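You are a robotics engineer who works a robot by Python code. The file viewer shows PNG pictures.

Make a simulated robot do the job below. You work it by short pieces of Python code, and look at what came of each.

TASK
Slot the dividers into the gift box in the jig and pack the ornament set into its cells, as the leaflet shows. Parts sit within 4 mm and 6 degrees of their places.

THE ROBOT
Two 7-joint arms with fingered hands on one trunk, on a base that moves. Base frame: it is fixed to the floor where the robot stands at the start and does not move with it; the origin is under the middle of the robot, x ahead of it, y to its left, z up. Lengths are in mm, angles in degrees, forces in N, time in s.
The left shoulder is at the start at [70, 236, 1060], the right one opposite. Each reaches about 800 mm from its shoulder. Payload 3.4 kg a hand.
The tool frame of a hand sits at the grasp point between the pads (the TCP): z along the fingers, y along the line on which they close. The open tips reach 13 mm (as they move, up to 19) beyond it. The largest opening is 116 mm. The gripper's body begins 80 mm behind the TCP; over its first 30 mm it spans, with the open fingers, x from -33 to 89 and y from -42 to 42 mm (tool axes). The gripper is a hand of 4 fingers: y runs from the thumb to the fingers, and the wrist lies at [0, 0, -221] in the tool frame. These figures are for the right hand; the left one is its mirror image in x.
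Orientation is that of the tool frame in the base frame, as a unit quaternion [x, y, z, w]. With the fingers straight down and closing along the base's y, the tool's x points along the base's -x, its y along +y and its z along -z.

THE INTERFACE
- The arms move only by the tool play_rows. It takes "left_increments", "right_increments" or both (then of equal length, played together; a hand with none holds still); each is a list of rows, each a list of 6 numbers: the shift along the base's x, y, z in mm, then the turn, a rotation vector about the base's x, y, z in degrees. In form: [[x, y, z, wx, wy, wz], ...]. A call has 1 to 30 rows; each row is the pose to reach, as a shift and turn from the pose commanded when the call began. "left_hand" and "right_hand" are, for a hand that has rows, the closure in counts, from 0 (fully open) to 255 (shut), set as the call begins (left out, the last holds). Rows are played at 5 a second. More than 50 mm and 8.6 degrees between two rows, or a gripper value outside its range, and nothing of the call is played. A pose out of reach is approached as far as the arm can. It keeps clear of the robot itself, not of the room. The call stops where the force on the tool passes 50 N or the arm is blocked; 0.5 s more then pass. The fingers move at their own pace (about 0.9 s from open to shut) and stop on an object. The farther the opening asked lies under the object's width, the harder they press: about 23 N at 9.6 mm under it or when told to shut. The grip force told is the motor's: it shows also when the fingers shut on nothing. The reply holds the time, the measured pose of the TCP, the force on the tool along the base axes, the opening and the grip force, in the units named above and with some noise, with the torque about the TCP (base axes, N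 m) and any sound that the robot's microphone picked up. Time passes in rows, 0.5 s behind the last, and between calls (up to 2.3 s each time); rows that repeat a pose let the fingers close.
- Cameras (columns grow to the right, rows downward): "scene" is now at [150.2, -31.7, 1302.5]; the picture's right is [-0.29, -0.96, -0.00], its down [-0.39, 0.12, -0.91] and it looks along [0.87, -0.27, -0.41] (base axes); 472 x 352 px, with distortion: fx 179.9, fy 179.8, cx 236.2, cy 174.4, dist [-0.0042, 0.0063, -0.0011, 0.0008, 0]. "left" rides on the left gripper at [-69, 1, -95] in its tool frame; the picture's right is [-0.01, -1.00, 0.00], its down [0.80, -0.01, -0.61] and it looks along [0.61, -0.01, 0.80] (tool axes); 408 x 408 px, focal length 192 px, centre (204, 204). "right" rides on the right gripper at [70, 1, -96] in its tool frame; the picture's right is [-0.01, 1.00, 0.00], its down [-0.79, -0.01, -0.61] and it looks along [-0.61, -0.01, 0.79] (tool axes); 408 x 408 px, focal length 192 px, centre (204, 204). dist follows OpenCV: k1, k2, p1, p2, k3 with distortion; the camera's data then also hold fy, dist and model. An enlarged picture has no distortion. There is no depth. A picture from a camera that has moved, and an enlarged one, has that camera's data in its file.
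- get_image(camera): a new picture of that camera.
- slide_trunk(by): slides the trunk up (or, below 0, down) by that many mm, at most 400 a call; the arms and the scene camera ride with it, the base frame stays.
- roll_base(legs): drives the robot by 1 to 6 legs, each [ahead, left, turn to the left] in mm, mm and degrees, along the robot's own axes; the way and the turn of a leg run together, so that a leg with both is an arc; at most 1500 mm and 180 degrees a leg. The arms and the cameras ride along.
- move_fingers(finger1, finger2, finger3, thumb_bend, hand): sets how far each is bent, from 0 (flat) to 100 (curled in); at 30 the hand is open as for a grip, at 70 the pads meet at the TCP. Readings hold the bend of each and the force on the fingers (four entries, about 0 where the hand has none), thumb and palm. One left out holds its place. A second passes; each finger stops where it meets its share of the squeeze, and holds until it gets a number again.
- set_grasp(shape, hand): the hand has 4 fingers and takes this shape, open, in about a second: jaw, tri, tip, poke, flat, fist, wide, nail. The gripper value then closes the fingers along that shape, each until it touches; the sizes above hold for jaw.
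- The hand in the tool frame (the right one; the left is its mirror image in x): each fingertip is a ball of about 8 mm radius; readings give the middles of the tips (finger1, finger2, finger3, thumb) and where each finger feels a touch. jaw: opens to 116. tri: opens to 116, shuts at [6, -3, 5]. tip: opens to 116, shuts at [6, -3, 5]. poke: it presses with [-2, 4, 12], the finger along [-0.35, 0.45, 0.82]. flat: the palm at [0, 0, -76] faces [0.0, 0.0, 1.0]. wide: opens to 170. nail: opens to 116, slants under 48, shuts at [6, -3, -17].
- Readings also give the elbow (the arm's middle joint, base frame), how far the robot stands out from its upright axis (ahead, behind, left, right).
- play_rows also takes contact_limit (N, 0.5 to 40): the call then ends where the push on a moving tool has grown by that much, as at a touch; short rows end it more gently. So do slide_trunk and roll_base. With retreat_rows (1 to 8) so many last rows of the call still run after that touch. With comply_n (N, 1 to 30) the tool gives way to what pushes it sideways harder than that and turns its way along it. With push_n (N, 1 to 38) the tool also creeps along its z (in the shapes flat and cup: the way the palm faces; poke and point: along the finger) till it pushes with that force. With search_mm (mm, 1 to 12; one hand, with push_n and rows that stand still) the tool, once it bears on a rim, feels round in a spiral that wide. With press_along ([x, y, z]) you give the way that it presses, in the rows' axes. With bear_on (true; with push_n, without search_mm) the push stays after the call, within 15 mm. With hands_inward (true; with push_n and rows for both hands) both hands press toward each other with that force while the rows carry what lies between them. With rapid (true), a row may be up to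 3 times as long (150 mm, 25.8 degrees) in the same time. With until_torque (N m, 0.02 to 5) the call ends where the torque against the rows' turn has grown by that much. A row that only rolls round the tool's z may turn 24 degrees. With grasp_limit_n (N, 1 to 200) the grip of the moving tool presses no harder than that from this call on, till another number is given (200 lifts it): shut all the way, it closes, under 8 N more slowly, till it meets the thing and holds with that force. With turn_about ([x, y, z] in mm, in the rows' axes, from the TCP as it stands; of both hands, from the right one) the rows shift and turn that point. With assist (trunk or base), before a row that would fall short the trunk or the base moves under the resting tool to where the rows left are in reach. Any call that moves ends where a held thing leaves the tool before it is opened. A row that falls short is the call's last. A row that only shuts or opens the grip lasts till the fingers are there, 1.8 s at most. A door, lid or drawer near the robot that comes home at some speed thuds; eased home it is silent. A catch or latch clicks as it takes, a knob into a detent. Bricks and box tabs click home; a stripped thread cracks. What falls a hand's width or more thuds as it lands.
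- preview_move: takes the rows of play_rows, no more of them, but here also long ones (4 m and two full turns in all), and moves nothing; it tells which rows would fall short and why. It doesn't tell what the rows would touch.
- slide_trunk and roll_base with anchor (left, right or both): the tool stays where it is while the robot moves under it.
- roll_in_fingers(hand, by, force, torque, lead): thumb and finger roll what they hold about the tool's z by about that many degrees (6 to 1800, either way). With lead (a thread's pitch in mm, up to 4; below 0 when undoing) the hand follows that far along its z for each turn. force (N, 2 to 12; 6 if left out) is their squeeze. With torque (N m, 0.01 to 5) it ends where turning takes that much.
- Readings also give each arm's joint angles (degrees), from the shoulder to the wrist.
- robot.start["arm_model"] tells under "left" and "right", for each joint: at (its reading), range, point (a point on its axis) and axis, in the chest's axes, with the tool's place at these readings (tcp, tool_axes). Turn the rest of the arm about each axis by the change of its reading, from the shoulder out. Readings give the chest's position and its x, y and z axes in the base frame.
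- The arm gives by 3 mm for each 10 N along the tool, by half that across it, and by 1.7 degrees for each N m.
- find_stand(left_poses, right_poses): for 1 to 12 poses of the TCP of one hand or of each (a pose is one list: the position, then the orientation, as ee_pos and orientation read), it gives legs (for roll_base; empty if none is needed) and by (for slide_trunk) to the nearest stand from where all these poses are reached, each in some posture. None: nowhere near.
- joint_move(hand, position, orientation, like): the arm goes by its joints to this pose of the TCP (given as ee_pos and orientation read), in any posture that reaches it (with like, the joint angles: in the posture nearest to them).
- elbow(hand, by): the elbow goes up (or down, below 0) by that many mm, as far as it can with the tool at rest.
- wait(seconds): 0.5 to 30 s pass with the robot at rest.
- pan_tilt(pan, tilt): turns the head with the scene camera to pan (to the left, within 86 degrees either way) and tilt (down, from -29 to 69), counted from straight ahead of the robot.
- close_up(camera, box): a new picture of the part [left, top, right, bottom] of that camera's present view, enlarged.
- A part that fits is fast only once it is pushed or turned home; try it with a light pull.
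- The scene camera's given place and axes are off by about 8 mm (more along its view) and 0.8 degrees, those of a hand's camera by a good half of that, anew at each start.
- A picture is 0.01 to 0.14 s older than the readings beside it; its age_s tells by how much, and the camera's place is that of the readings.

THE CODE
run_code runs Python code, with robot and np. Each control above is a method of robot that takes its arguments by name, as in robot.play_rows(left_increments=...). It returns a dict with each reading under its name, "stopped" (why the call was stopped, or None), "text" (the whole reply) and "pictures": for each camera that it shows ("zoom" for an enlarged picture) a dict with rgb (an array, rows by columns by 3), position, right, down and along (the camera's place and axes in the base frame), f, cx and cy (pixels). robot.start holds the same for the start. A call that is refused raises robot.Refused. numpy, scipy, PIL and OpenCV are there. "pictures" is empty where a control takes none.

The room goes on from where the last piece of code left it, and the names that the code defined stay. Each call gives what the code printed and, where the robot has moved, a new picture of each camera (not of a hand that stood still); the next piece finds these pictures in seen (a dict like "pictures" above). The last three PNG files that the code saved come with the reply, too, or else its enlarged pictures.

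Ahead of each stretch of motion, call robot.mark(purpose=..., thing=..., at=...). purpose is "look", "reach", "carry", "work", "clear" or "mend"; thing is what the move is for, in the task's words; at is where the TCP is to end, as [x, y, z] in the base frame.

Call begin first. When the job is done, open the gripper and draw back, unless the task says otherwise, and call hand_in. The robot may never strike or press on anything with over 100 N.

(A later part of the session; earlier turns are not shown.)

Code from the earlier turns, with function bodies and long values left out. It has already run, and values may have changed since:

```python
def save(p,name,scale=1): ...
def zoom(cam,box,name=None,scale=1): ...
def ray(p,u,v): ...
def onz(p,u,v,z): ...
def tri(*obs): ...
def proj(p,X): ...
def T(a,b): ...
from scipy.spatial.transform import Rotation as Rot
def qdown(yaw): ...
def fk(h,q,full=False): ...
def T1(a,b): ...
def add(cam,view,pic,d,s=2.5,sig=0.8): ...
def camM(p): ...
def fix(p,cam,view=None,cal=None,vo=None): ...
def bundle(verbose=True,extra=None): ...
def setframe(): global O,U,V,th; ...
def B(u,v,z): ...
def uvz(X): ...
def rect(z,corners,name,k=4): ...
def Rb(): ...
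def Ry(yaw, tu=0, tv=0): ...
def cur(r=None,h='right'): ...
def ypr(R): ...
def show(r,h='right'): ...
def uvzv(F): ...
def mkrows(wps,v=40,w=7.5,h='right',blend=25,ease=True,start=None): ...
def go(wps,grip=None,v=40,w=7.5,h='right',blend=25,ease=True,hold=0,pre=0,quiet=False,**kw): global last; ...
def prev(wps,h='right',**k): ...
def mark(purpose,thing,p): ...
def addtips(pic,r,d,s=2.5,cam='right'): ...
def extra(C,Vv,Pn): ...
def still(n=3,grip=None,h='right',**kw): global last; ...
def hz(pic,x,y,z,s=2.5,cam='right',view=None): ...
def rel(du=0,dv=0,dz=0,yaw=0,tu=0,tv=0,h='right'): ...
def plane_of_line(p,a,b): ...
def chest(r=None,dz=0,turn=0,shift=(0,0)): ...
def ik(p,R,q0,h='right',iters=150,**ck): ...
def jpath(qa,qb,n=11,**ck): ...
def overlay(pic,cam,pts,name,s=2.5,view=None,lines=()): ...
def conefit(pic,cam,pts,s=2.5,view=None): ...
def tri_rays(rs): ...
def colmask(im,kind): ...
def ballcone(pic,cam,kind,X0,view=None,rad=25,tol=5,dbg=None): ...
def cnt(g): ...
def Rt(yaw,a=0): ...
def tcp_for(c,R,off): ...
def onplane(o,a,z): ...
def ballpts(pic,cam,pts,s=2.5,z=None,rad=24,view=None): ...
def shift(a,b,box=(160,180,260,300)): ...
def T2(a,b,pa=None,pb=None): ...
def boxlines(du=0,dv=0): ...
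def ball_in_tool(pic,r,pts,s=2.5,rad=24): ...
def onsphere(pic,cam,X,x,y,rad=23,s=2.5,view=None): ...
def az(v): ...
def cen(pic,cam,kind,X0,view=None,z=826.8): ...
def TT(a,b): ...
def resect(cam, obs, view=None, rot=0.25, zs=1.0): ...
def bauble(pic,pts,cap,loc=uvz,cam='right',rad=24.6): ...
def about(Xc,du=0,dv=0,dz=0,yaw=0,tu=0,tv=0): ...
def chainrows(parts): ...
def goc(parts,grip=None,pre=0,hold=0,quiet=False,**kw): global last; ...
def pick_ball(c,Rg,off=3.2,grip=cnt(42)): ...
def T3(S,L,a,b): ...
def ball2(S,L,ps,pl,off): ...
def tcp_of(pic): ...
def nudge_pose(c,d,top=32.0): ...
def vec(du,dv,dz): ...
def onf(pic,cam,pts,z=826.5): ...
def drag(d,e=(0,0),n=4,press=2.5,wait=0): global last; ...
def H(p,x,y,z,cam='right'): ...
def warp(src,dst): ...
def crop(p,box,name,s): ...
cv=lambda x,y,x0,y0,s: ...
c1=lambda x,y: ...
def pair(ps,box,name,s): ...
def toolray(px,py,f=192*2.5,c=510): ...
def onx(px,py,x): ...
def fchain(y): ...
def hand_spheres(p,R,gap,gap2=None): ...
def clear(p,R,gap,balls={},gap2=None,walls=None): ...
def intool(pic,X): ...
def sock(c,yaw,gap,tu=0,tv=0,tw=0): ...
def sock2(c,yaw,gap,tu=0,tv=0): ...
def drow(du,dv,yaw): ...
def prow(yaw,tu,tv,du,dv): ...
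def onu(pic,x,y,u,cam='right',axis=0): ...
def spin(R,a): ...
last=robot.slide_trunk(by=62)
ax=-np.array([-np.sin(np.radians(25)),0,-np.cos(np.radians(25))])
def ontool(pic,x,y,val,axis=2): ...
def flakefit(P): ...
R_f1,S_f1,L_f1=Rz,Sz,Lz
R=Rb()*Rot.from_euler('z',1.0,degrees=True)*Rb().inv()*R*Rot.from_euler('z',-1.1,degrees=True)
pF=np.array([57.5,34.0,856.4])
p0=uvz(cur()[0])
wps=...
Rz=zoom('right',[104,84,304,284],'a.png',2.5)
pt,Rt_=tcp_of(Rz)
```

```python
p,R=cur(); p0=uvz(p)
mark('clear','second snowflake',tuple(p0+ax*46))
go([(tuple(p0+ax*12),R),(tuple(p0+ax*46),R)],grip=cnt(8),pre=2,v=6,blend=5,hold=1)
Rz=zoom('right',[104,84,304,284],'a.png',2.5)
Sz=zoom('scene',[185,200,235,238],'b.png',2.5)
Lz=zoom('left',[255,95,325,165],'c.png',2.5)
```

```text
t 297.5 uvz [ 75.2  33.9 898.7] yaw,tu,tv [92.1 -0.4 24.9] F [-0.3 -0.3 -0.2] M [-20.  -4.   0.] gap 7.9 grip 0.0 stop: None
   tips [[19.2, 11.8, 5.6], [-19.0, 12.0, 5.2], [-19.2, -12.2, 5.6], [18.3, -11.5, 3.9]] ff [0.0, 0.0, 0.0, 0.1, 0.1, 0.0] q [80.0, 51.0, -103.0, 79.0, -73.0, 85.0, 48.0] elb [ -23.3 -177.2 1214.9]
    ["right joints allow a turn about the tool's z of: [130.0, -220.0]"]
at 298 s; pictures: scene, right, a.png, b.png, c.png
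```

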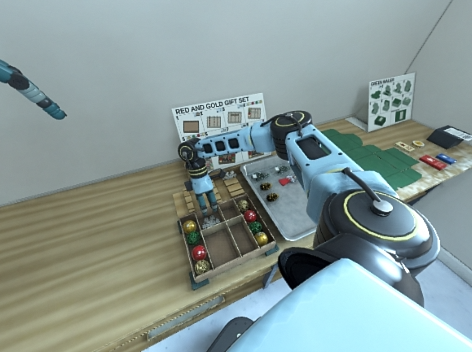

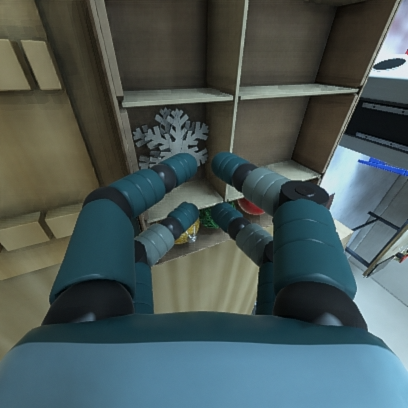

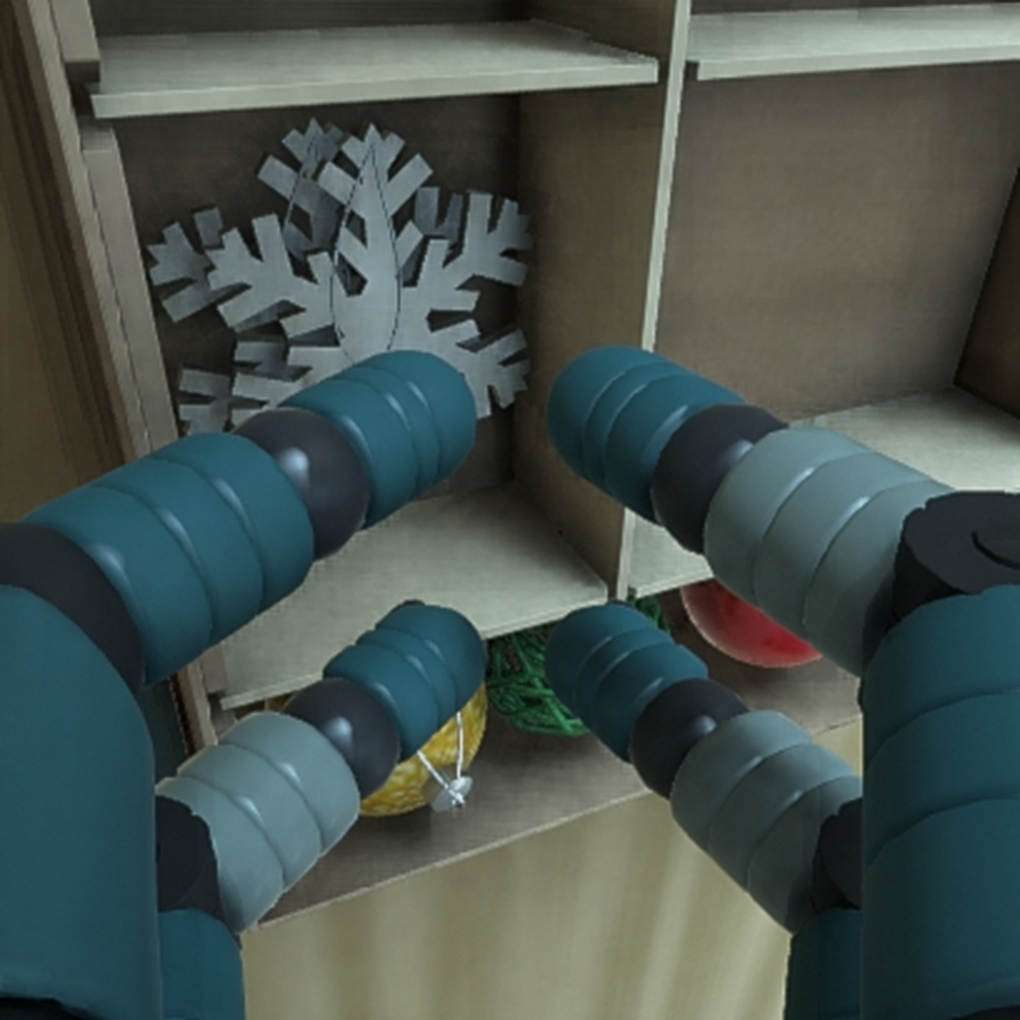

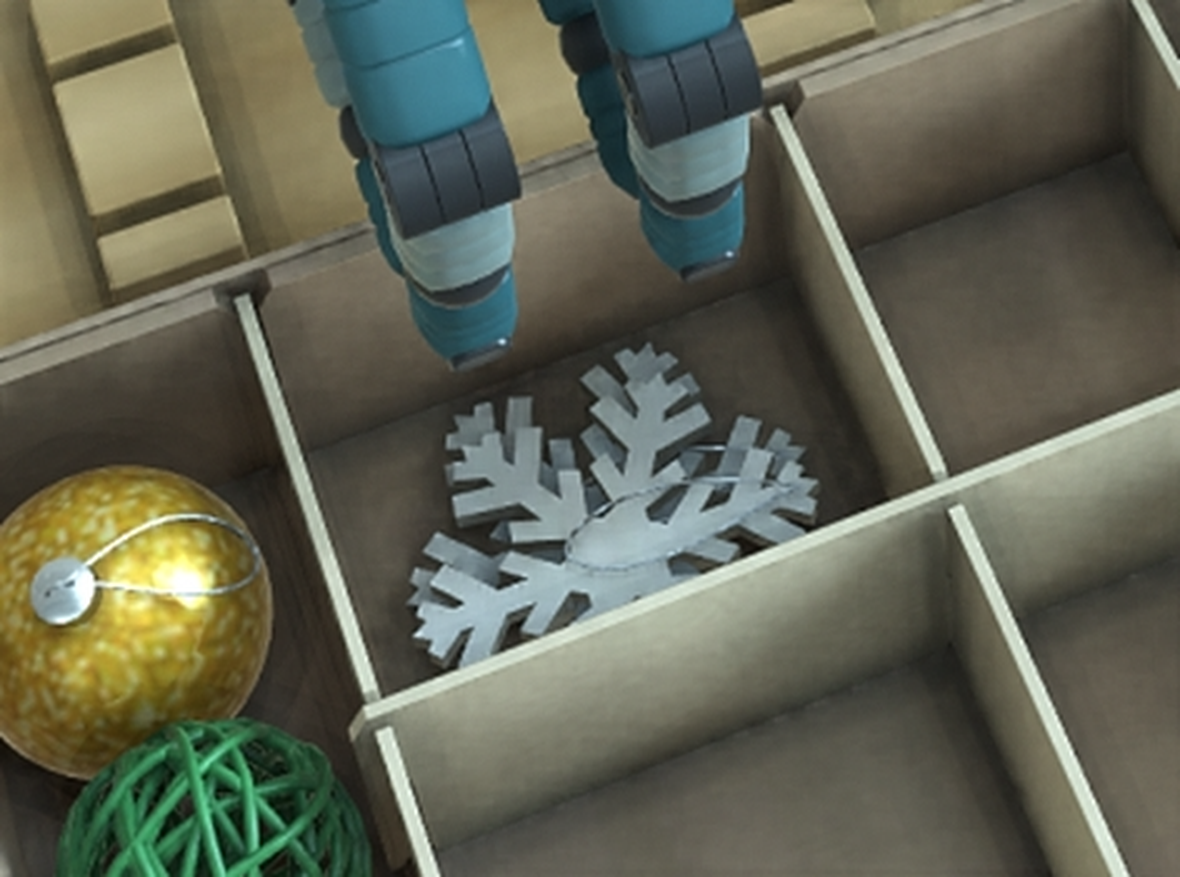

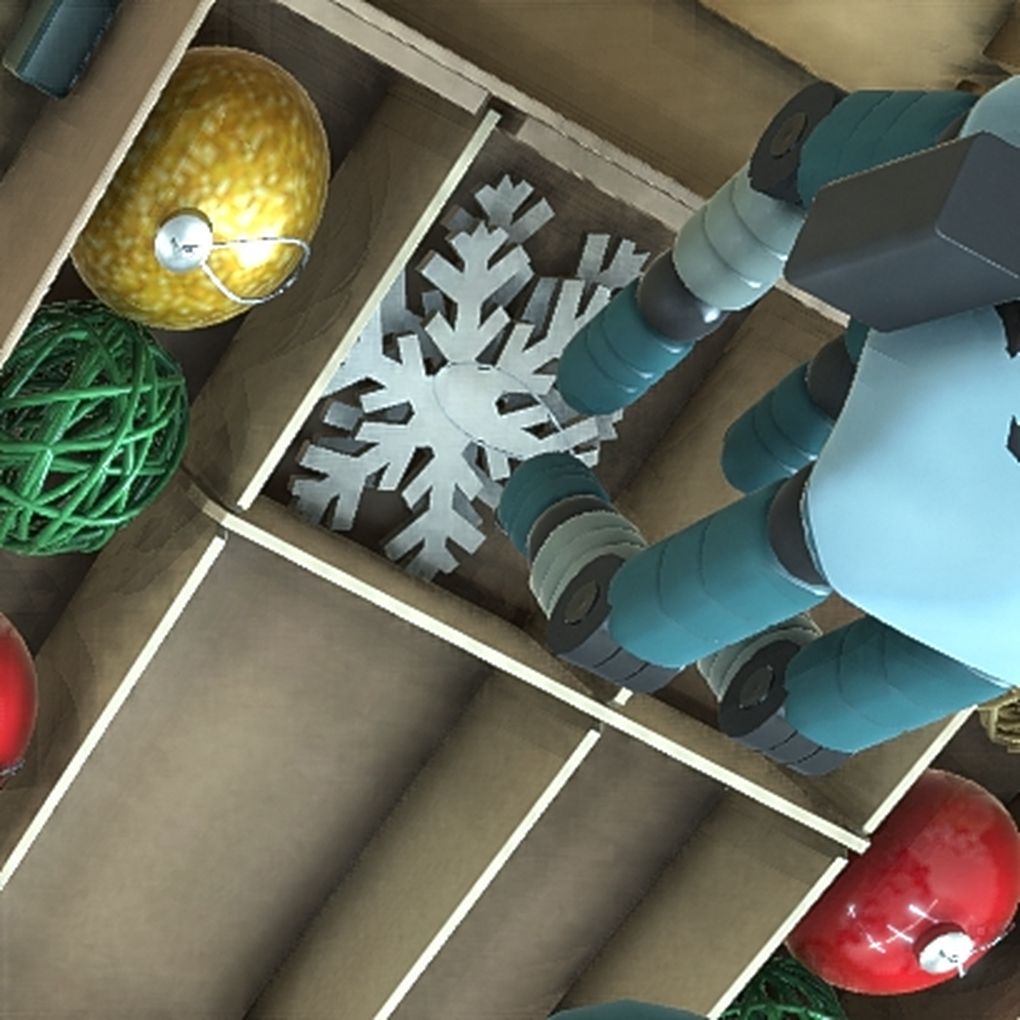

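```python
zt=810.9
print('hand',flakefit({-90:H(Rz,372,122,zt),-30:H(Rz,204,253,zt),-150:H(Rz,533,212,zt),150:H(Rz,530,372,zt)}))
print('hand f1',flakefit({-90:H(Rz,313,118,807.1),-30:H(Rz,147,247,807.1)}))
print(' walls',H(Rz,520,95,803.3),H(Rz,514,482,803.3),H(Rz,400,503,803.3),H(Rz,300,106,853.8),H(Rz,120,150,854.2))
print('scene',flakefit({90:H(Sz,411,636,zt,'scene'),-90:H(Sz,820,481,zt,'scene'),-30:H(Sz,660,372,zt,'scene'),30:H(Sz,457,448,zt,'scene')}))
print('left',flakefit({30:H(Lz,483,219,zt,'left'),150:H(Lz,287,511,zt,'left'),-150:H(Lz,426,586,zt,'left')}))
for u0 in (62,68):
    p=(u0-66,33,823.5); print(clear(p,Ry(90),116), ik(p,Ry(90),last['right_joint angles'])[:3])
```

```text
hand (array([60.4, 33.5, 35.2,  2.2]), np.float64(1.3))
hand f1 (array([70. , 33.9, 35.9,  0.9]), np.float64(0.0))
 walls [ 29.8  -3.1 803.3] [ 28.6  79.4 803.3] [ 57.1  78.7 803.3] [ 84.3 -12.1 853.8] [106.5  -8.5 854.2]
scene (array([60.9, 35.9, 36.4,  0.6]), np.float64(0.5))
left (array([63.4, 36.4, 36.5, -0.1]), np.float64(0.3))
{} (array([  65.9,   62.3, -102.4,  114.8, -116.3,   65.2,   84.1]), np.float64(6.439765624180141e-13), np.float64(29.215933653712185))
{} (array([  66.3,   62.1, -102.3,  113.6, -115.5,   65. ,   83. ]), np.float64(3.9583736727341506e-13), np.float64(30.37366294899448))
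at 298 s; pictures: none, as the robot has not moved
```

```python
R_f2,S_f2,L_f2=Rz,Sz,Lz
mark('mend','second snowflake',(-5,33.5,823.5))
go([((20,33.5,903),Ry(90,0,7)),((-5,33.5,888),Ry(90)),((-5,33.5,831),Ry(90))],grip=0,v=20,blend=10)
Rh=last['pictures']['right']; save(Rh,'a.png',2.5)
Sz=zoom('scene',[180,190,250,260],'b.png',2.5)
Lz=zoom('left',[235,85,345,195],'c.png',2.5)
```

```text
t 299.8 uvz [ -4.2  33.7 831.2] yaw,tu,tv [90.1 -0.1  0.1] F [-0.3  0.1 -0.2] M [ 12.  -8. -10.] gap 116.1 grip 0.0 stop: None
   tips [[18.4, 66.8, 4.9], [-18.4, 65.9, 4.6], [-19.6, -66.2, 4.9], [17.7, -65.6, 4.7]] ff [0.0, 0.0, 0.0, 0.0, 0.1, 0.0] q [77.0, 62.0, -114.0, 116.0, -114.0, 62.0, 87.0] elb [ -49.4 -228.2 1204.8]
    ["right joints allow a turn about the tool's z of: [90.0, -260.0]"]
Traceback (most recent call last):
  File "code205", line 5, in <module>
    Rh=last['pictures']['right']; save(Rh,'a.png',2.5)
       ~~~~~~~~~~~~~~~~^^^^^^^^^
KeyError: 'right'
at 300 s; pictures: scene, right
```

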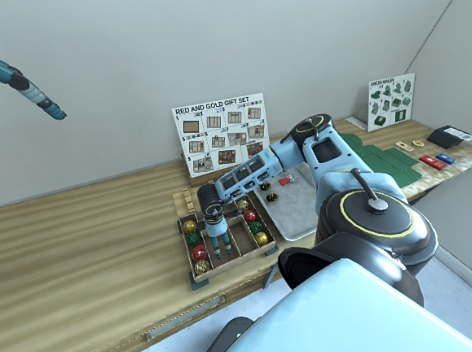

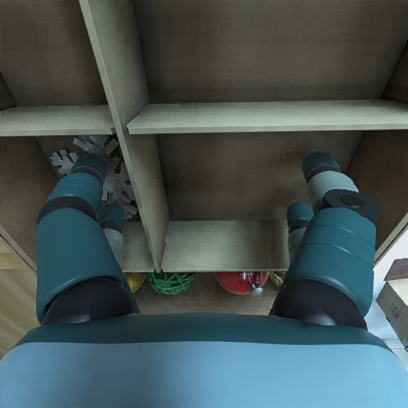

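```python
go([rel(dz=-11)],v=1.5,ease=False,contact_limit=1.5)
Rz=zoom('right',[30,115,160,245],'a.png',2.5)
Lz=zoom('left',[255,95,325,165],'c.png',2.5)
```

```text
t 302.1 uvz [ -4.6  34.2 822.6] yaw,tu,tv [90.1 -0.1 -0.1] F [0.8 0.1 0.7] M [ 37. -85.  10.] gap 116.1 grip 0.0 stop: stopped in row 8 (right hand): the force on the tool changed by as much as was asked; the commanded pose now lies on the row's line, as far along as the tool got
   tips [[18.4, 66.8, 4.9], [-18.4, 65.9, 4.6], [-19.6, -66.2, 4.9], [17.7, -65.6, 4.7]] ff [0.0, 0.0, 0.7, 0.1, 0.4, 0.0] q [76.0, 61.0, -114.0, 115.0, -115.0, 62.0, 87.0] elb [ -47.5 -225.6 1201.8]
    ["right joints allow a turn about the tool's z of: [90.0, -260.0]", "stopped in row 8 (right hand): the force on the tool changed by as much as was asked; the commanded pose now lies on the row's line, as far along as the tool got", 'right_touch: [-, -, [-18.7, -65.9, 12.3], [18.1, -66.5, 11.3]]']
at 302 s; pictures: scene, right, a.png, c.png
```

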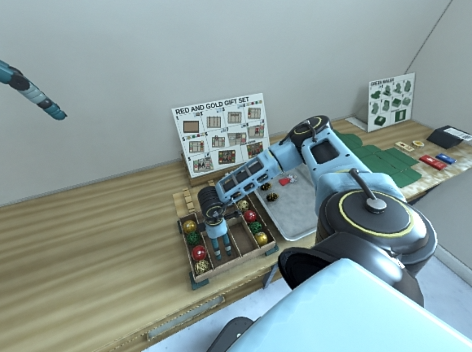

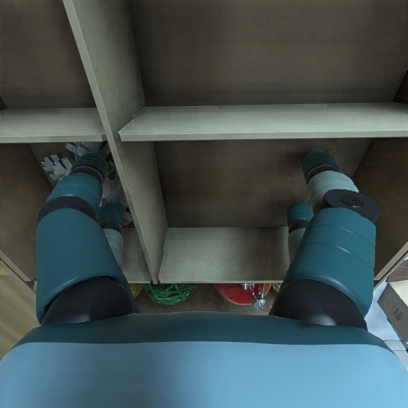

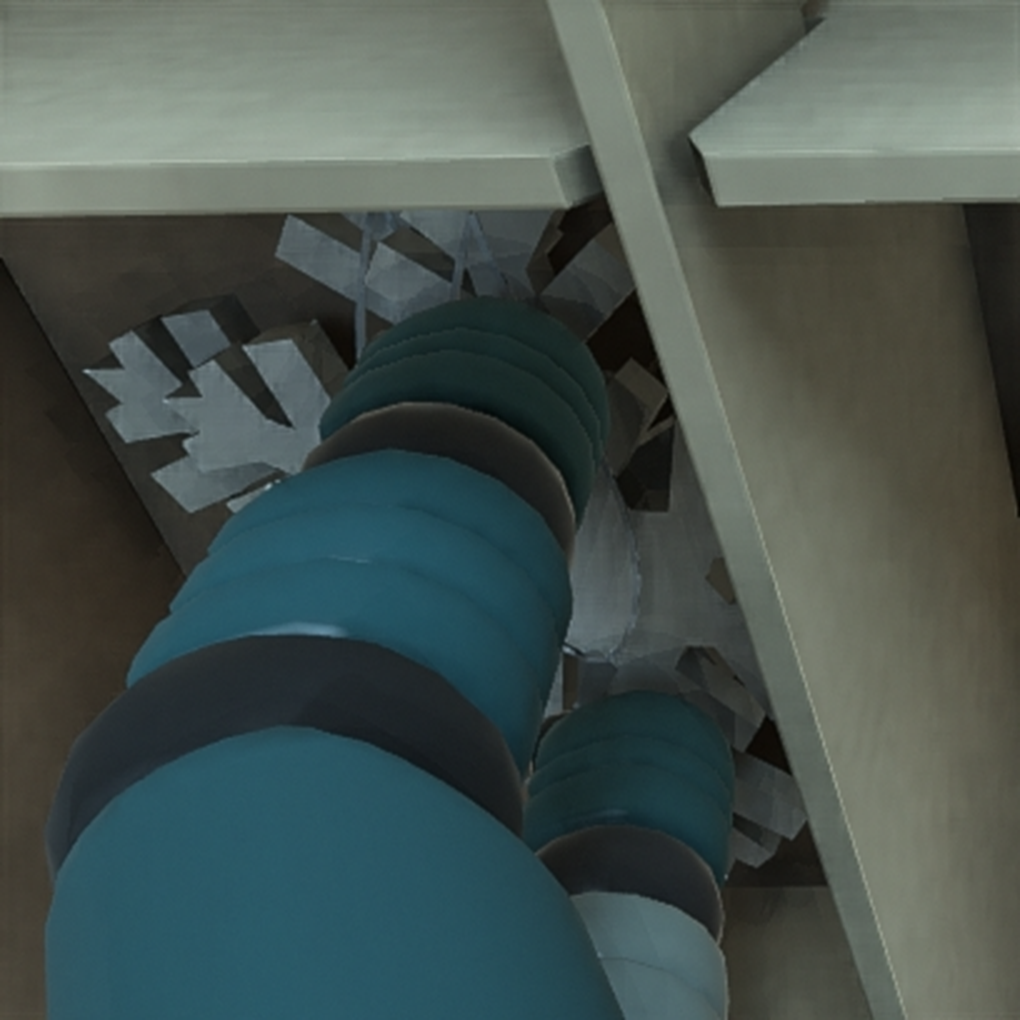

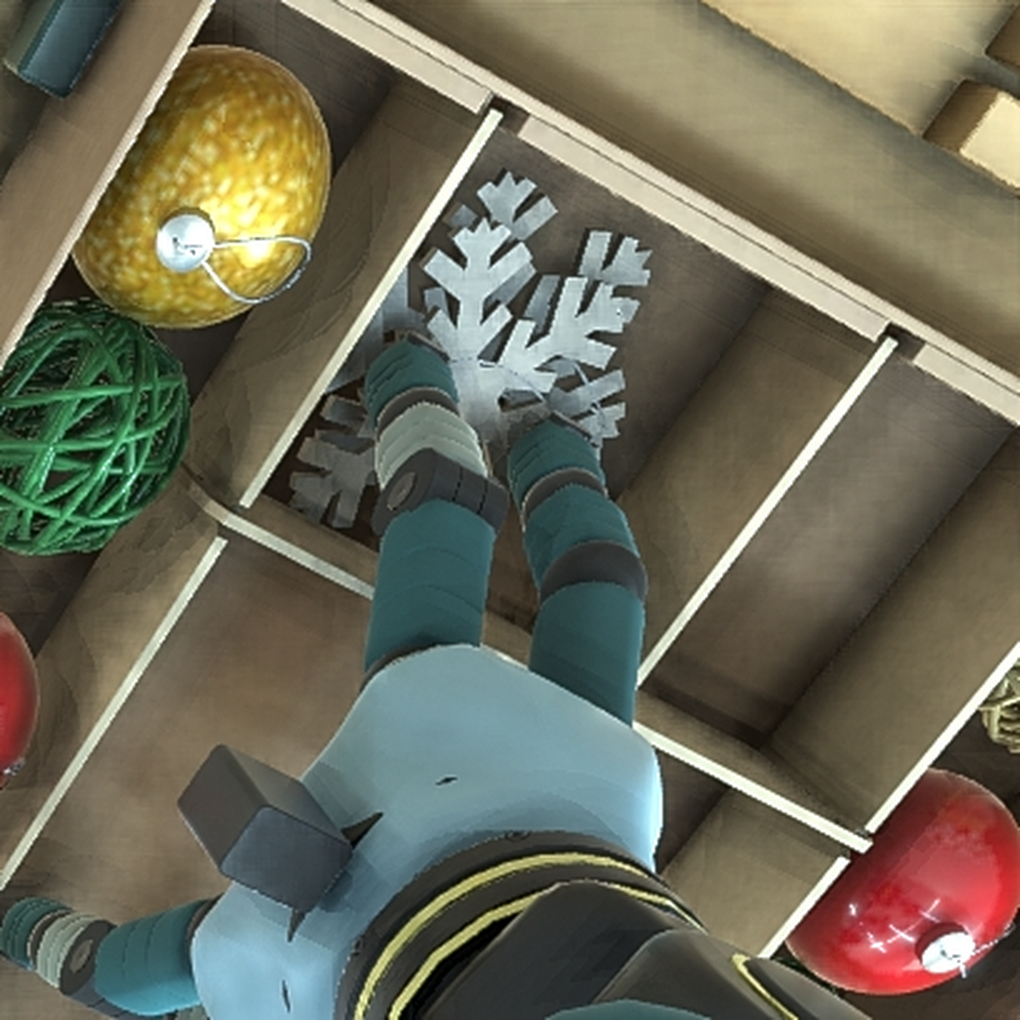

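```python
go([rel(du=7,dv=-0.5,dz=-0.25)],v=2,hold=1)
Rz=zoom('right',[30,115,160,245],'a.png',2.5)
Lz=zoom('left',[255,95,325,165],'c.png',2.5)
```

```text
t 304.7 uvz [  1.7  32.9 822.7] yaw,tu,tv [90.1 -0.1 -0.2] F [-0.7 -0.5  2.5] M [   3. -122.   30.] gap 116.1 grip 0.0 stop: None
   tips [[18.4, 66.8, 4.9], [-18.4, 65.9, 4.6], [-19.6, -66.2, 4.9], [17.7, -65.6, 4.7]] ff [0.0, 0.1, 1.1, 0.1, 0.8, 0.0] q [76.0, 61.0, -113.0, 114.0, -114.0, 61.0, 86.0] elb [ -47.2 -225.6 1201.7]
    ["right joints allow a turn about the tool's z of: [90.0, -260.0]", 'right_touch: [-, -, [-18.8, -66.3, 12.7], [18.6, -65.5, 11.6]]']
at 305 s; pictures: scene, right, a.png, c.png
```

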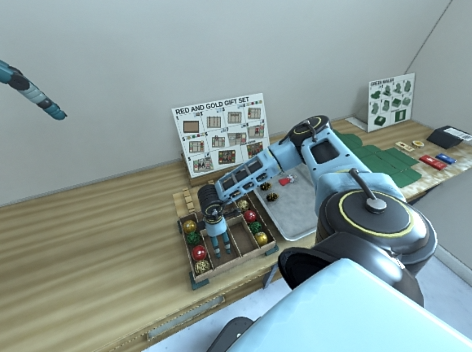

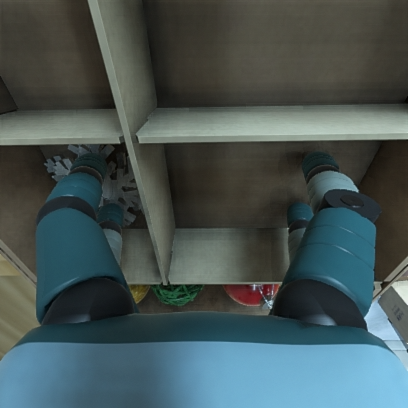

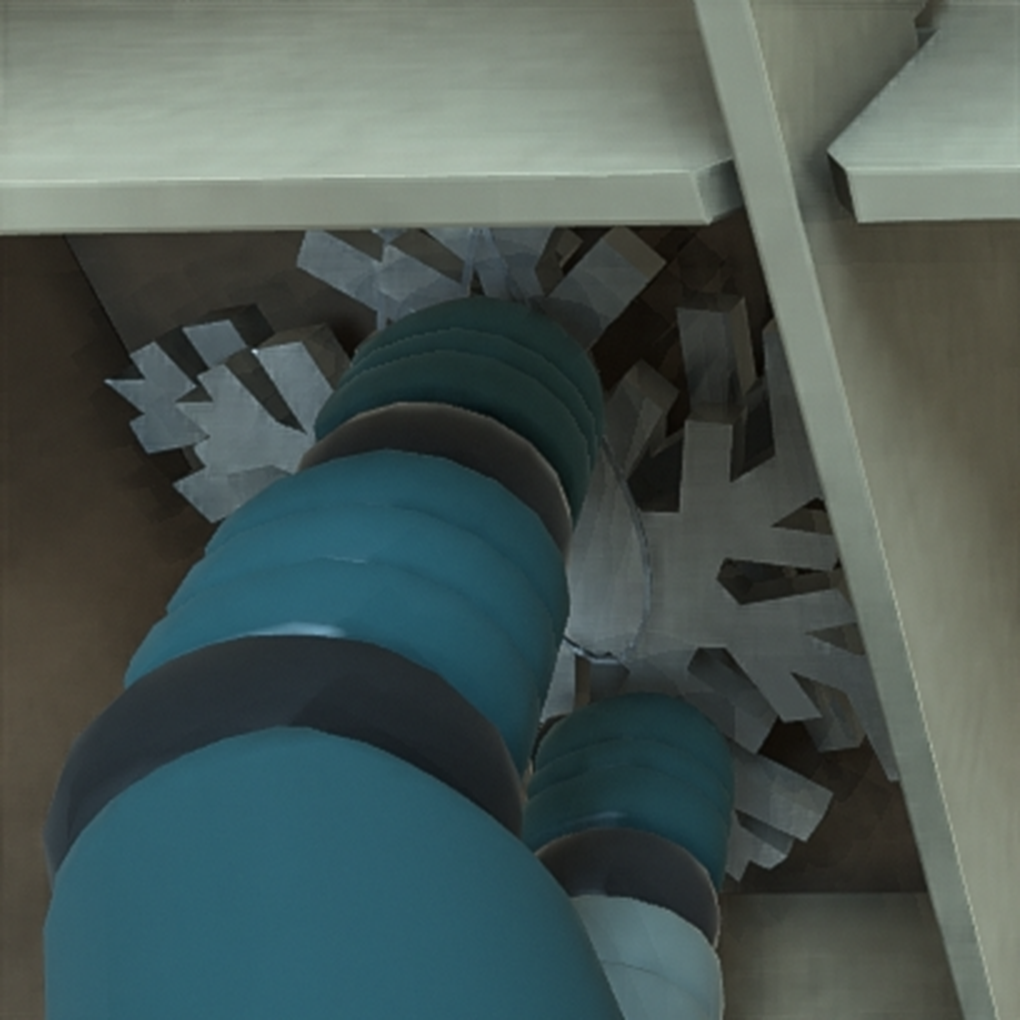

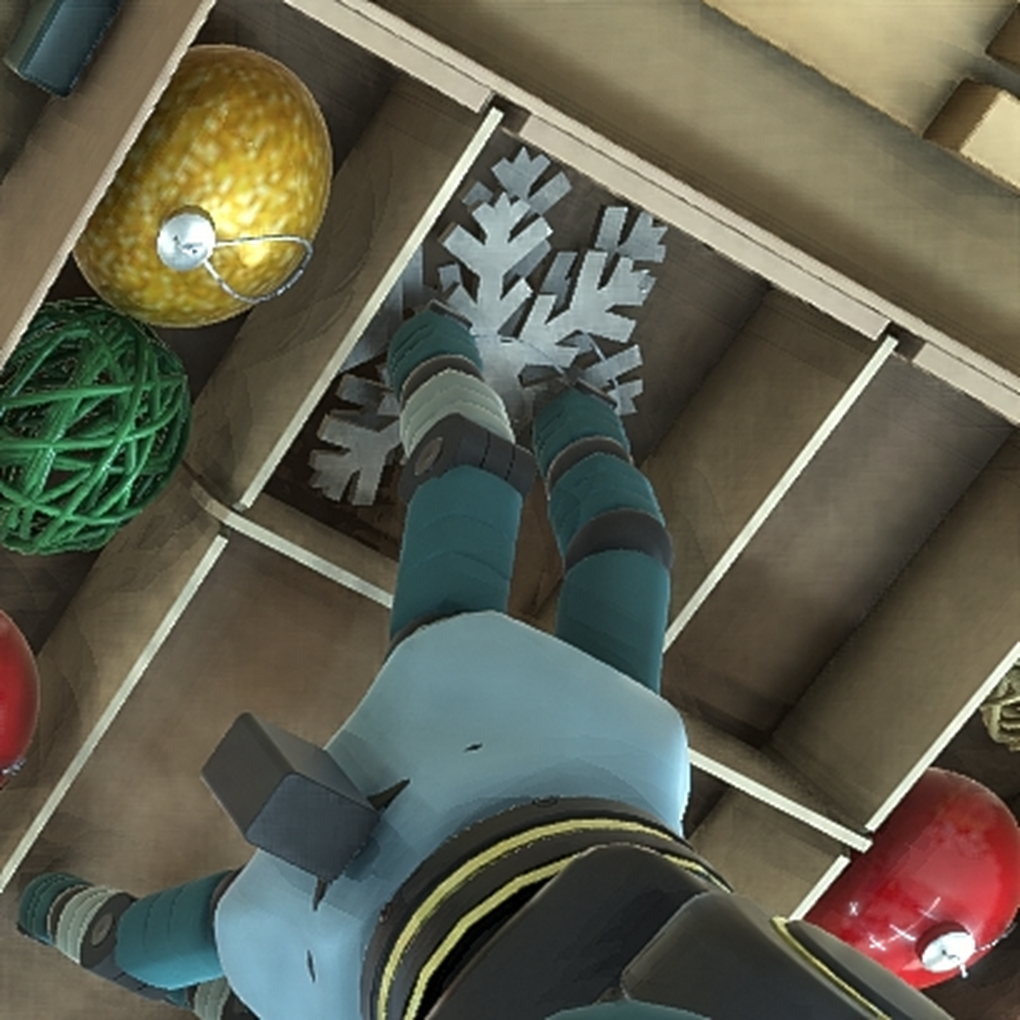

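```python
print('f1',H(Lz,524,147,807.1,'left'),H(Lz,668,229,807.1,'left'),' was',H(L_f1,506,173,807.1,'left'),H(L_f1,650,255,807.1,'left'))
print('f2',H(Lz,503,193,810.9,'left'),H(Lz,649,271,810.9,'left'),H(Lz,309,486,810.9,'left'),' was',H(L_f2,483,219,810.9,'left'),H(L_f2,287,511,810.9,'left'))
print('walls',H(Lz,370,312,853.8,'left'),H(Lz,300,551,853.8,'left'),H(Lz,600,178,854.2,'left'))
print('hand',H(Rz,105,381,807.1),H(Rz,175,405,810.9),H(Rz,100,302,803.3),H(Rz,67,238,803.3))
```

```text
f1 [107.7  51.3 807.1] [108.2  14.8 807.1]  was [103.6  54.4 807.1] [104.   17.8 807.1]
f2 [ 99.3  51.2 810.9] [100.4  14.7 810.9] [ 36.9  51.  810.9]  was [ 94.9  54.6 810.9] [ 31.9  55.  810.9]
walls [ 71.9  79.4 853.8] [ 30.   63.7 853.8] [108.6  55.7 854.2]
hand [105.8  15.5 807.1] [ 97.7  15.8 810.9] [106.   10.2 803.3] [105.9   4.8 803.3]
at 305 s; pictures: none, as the robot has not moved
```

```python
go([rel(du=8.5,dv=0,dz=0)],v=2,hold=1)
Rz=zoom('right',[30,115,160,245],'a.png',2.5)
Lz=zoom('left',[255,95,325,165],'c.png',2.5)
```

```text
t 306.3 uvz [ 10.   32.7 822.4] yaw,tu,tv [90.  -0.1 -0.2] F [-1.1  0.4  2.2] M [  -3. -143.  -20.] gap 116.1 grip 0.1 stop: None
   tips [[18.4, 66.8, 4.9], [-18.4, 65.9, 4.6], [-19.6, -66.2, 4.9], [18.3, -65.2, 4.8]] ff [0.0, 0.1, 1.2, 0.0, 1.6, 0.0] q [76.0, 60.0, -113.0, 112.0, -113.0, 61.0, 84.0] elb [ -47.4 -224.8 1202.5]
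    ["right joints allow a turn about the tool's z of: [90.0, -260.0]", 'right_touch: [-, -, [-19.3, -65.7, 12.0], [18.4, -65.9, 11.9]]']
at 306 s; pictures: scene, right, a.png, c.png
```

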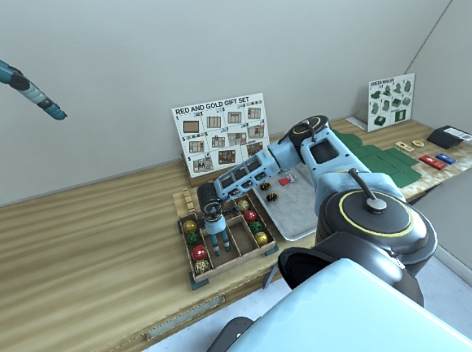

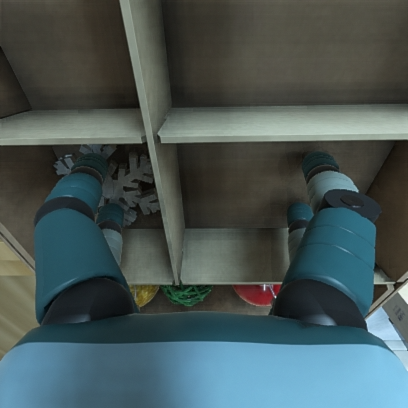

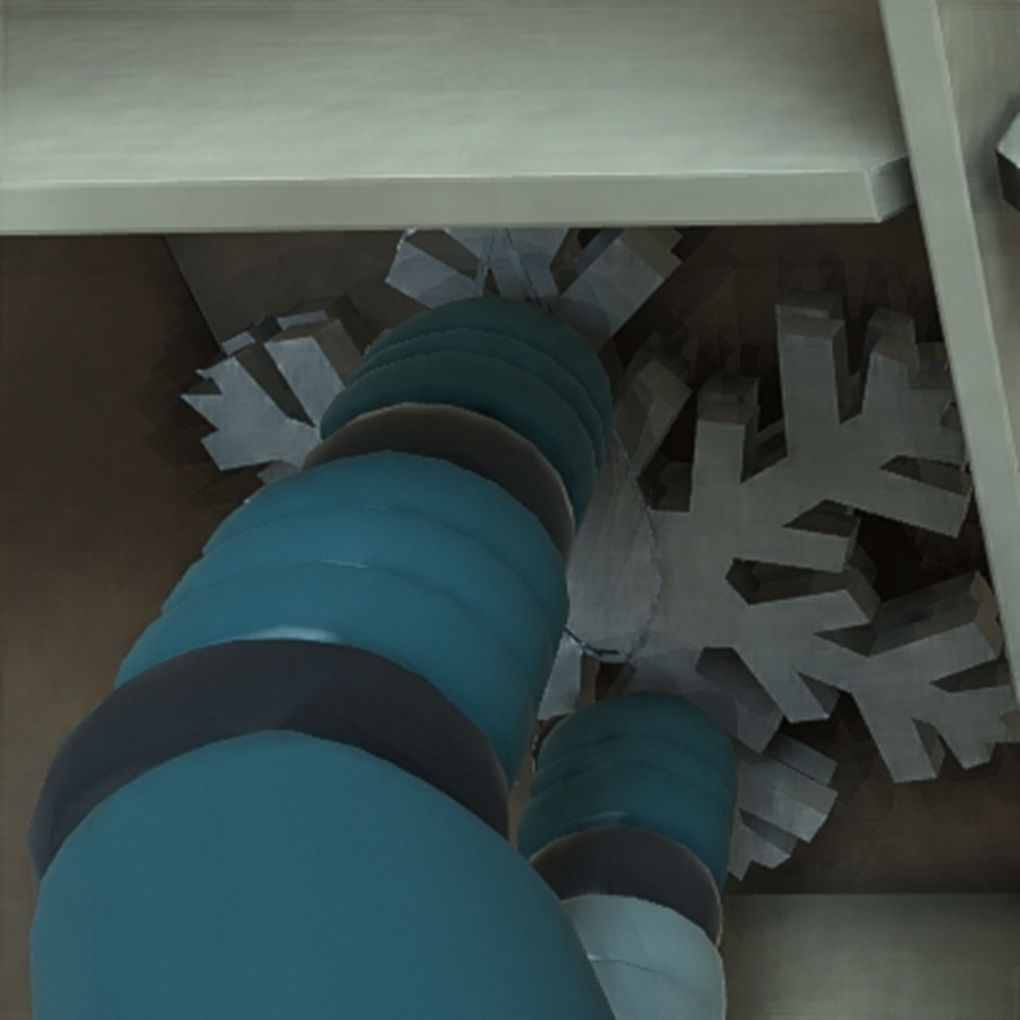

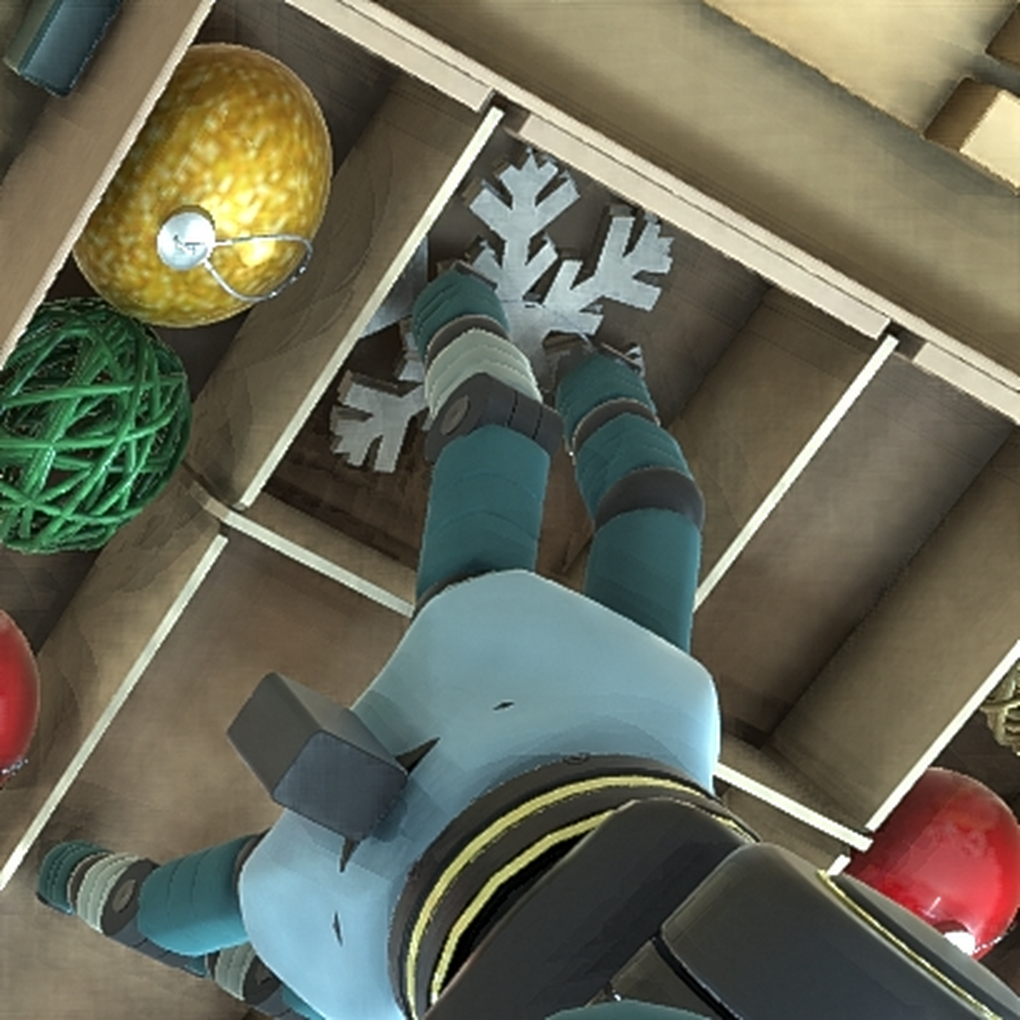

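```python
go([rel(du=-9.3,dv=0.3,dz=0.1)],v=2.5,hold=1)
Rz=zoom('right',[30,115,160,245],'a.png',2.5)
Lz=zoom('left',[255,95,325,165],'c.png',2.5)
```

```text
t 308.2 uvz [  1.4  34.3 821.6] yaw,tu,tv [90.  -0.1 -0.2] F [0.6 0.2 1.7] M [-44. -90. -10.] gap 116.1 grip 0.0 stop: None
   tips [[18.4, 66.8, 4.9], [-18.4, 65.9, 4.6], [-19.8, -65.0, 4.1], [18.2, -66.1, 5.2]] ff [0.0, 0.0, 0.9, 0.0, 0.9, 0.0] q [75.0, 60.0, -113.0, 114.0, -114.0, 62.0, 86.0] elb [ -47.9 -224.3 1197.9]
    ["right joints allow a turn about the tool's z of: [90.0, -260.0]", 'right_touch: [-, -, [-19.5, -65.7, 12.5], [18.2, -66.0, 11.7]]']
at 308 s; pictures: scene, right, a.png, c.png
```

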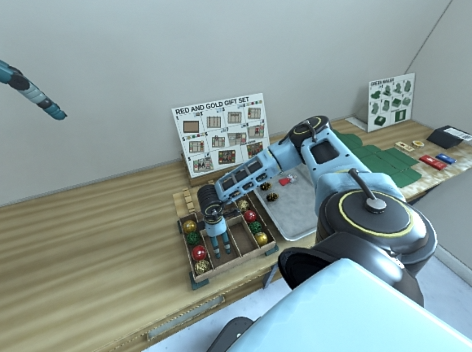

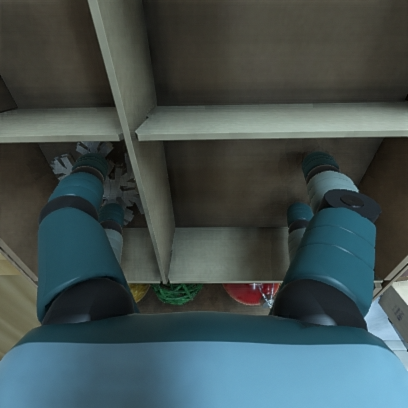

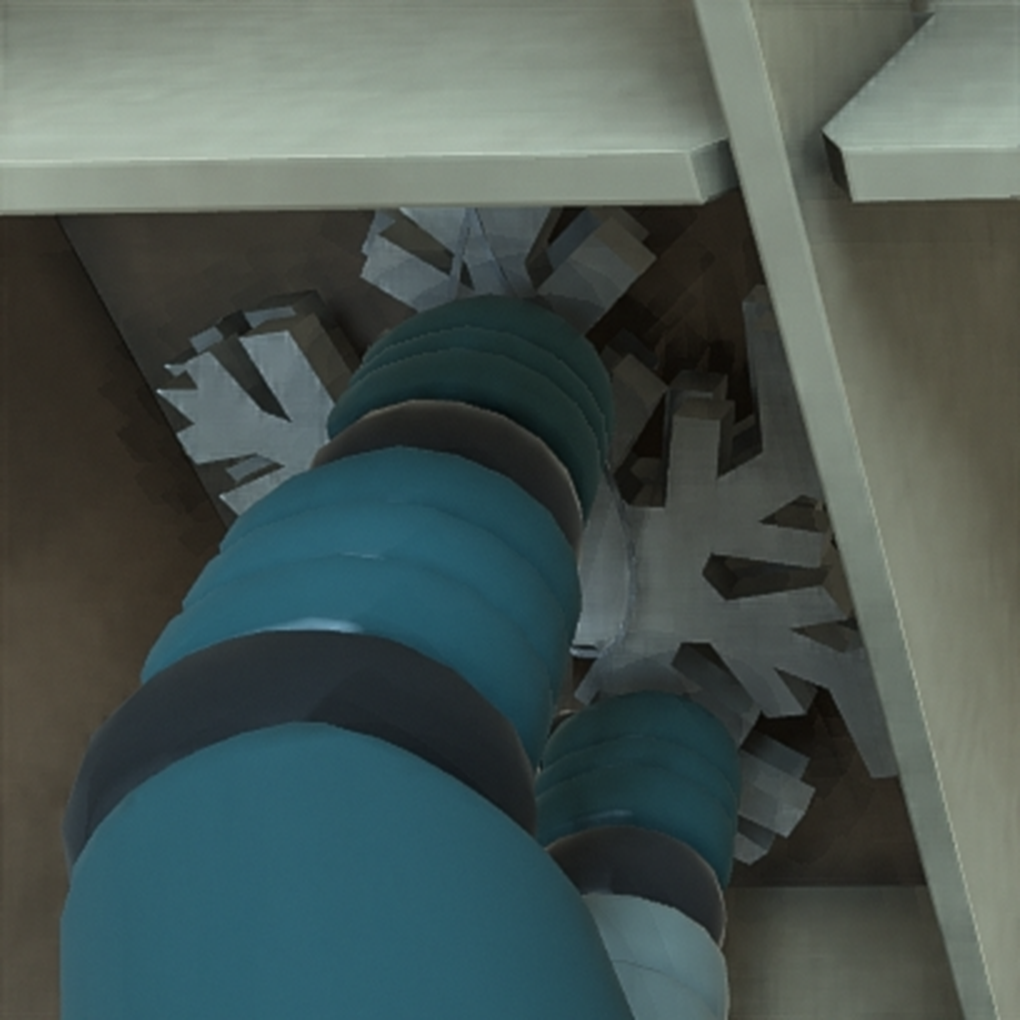

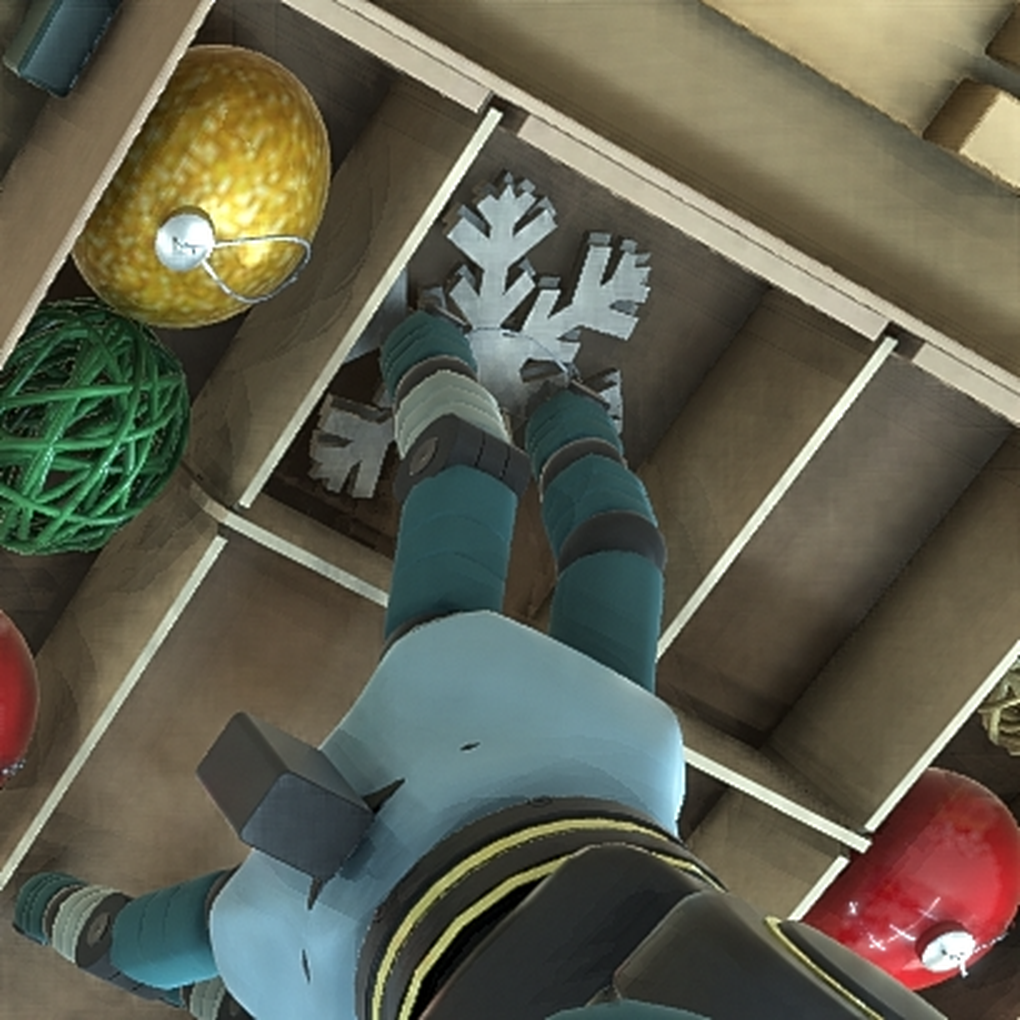

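```python
print('f1',H(Lz,507,171,807.1,'left'),'f2',H(Lz,508,183,810.9,'left'),H(Lz,653,263,810.9,'left'),H(Lz,308,475,810.9,'left'),'walls',H(Lz,370,312,853.8,'left'),H(Lz,300,551,853.8,'left'),H(Lz,600,178,854.2,'left'))
p0=uvz(cur()[0])
mark('clear','second snowflake',(p0[0]-2.2,p0[1],885))
goc([dict(wps=[rel(du=-2.2)],v=2),dict(wps=[((p0[0]-2.2,p0[1],830),Ry(90)),((p0[0]-2.2,p0[1],885),Ry(90))],v=20,blend=2)]) if False else None
```

```text
f1 [102.8  51.3 807.1] f2 [101.1  51.3 810.9] [101.9  14.9 810.9] [ 38.6  52.4 810.9] walls [ 71.8  79.2 853.8] [ 30.   63.5 853.8] [108.6  55.5 854.2]
at 308 s; pictures: none, as the robot has not moved
```

```python
goc([([rel(du=-2.2)],dict(v=2)),([((p0[0]-2.2,p0[1],830),Ry(90)),((p0[0]-2.2,p0[1],886),Ry(90))],dict(v=20,blend=2))])
Sz=zoom('scene',[185,200,235,238],'b.png',2.5)
Lz=zoom('left',[255,95,325,165],'c.png',2.5)
S_l=zoom('scene',[160,85,300,205],'a.png',2.5)
L_l=robot.get_image(camera='left')['pictures']['left']
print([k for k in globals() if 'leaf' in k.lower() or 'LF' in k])
```

```text
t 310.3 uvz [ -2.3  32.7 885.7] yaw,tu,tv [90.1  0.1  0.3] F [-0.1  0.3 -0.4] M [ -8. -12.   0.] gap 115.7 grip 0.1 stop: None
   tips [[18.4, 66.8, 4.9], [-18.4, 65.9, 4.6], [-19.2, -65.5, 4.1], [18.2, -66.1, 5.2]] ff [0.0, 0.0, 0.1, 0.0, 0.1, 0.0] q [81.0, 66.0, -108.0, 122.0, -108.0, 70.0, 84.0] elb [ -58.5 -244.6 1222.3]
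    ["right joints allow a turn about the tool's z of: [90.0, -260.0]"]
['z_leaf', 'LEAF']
at 310 s; pictures: scene, right, b.png, c.png, a.png
```

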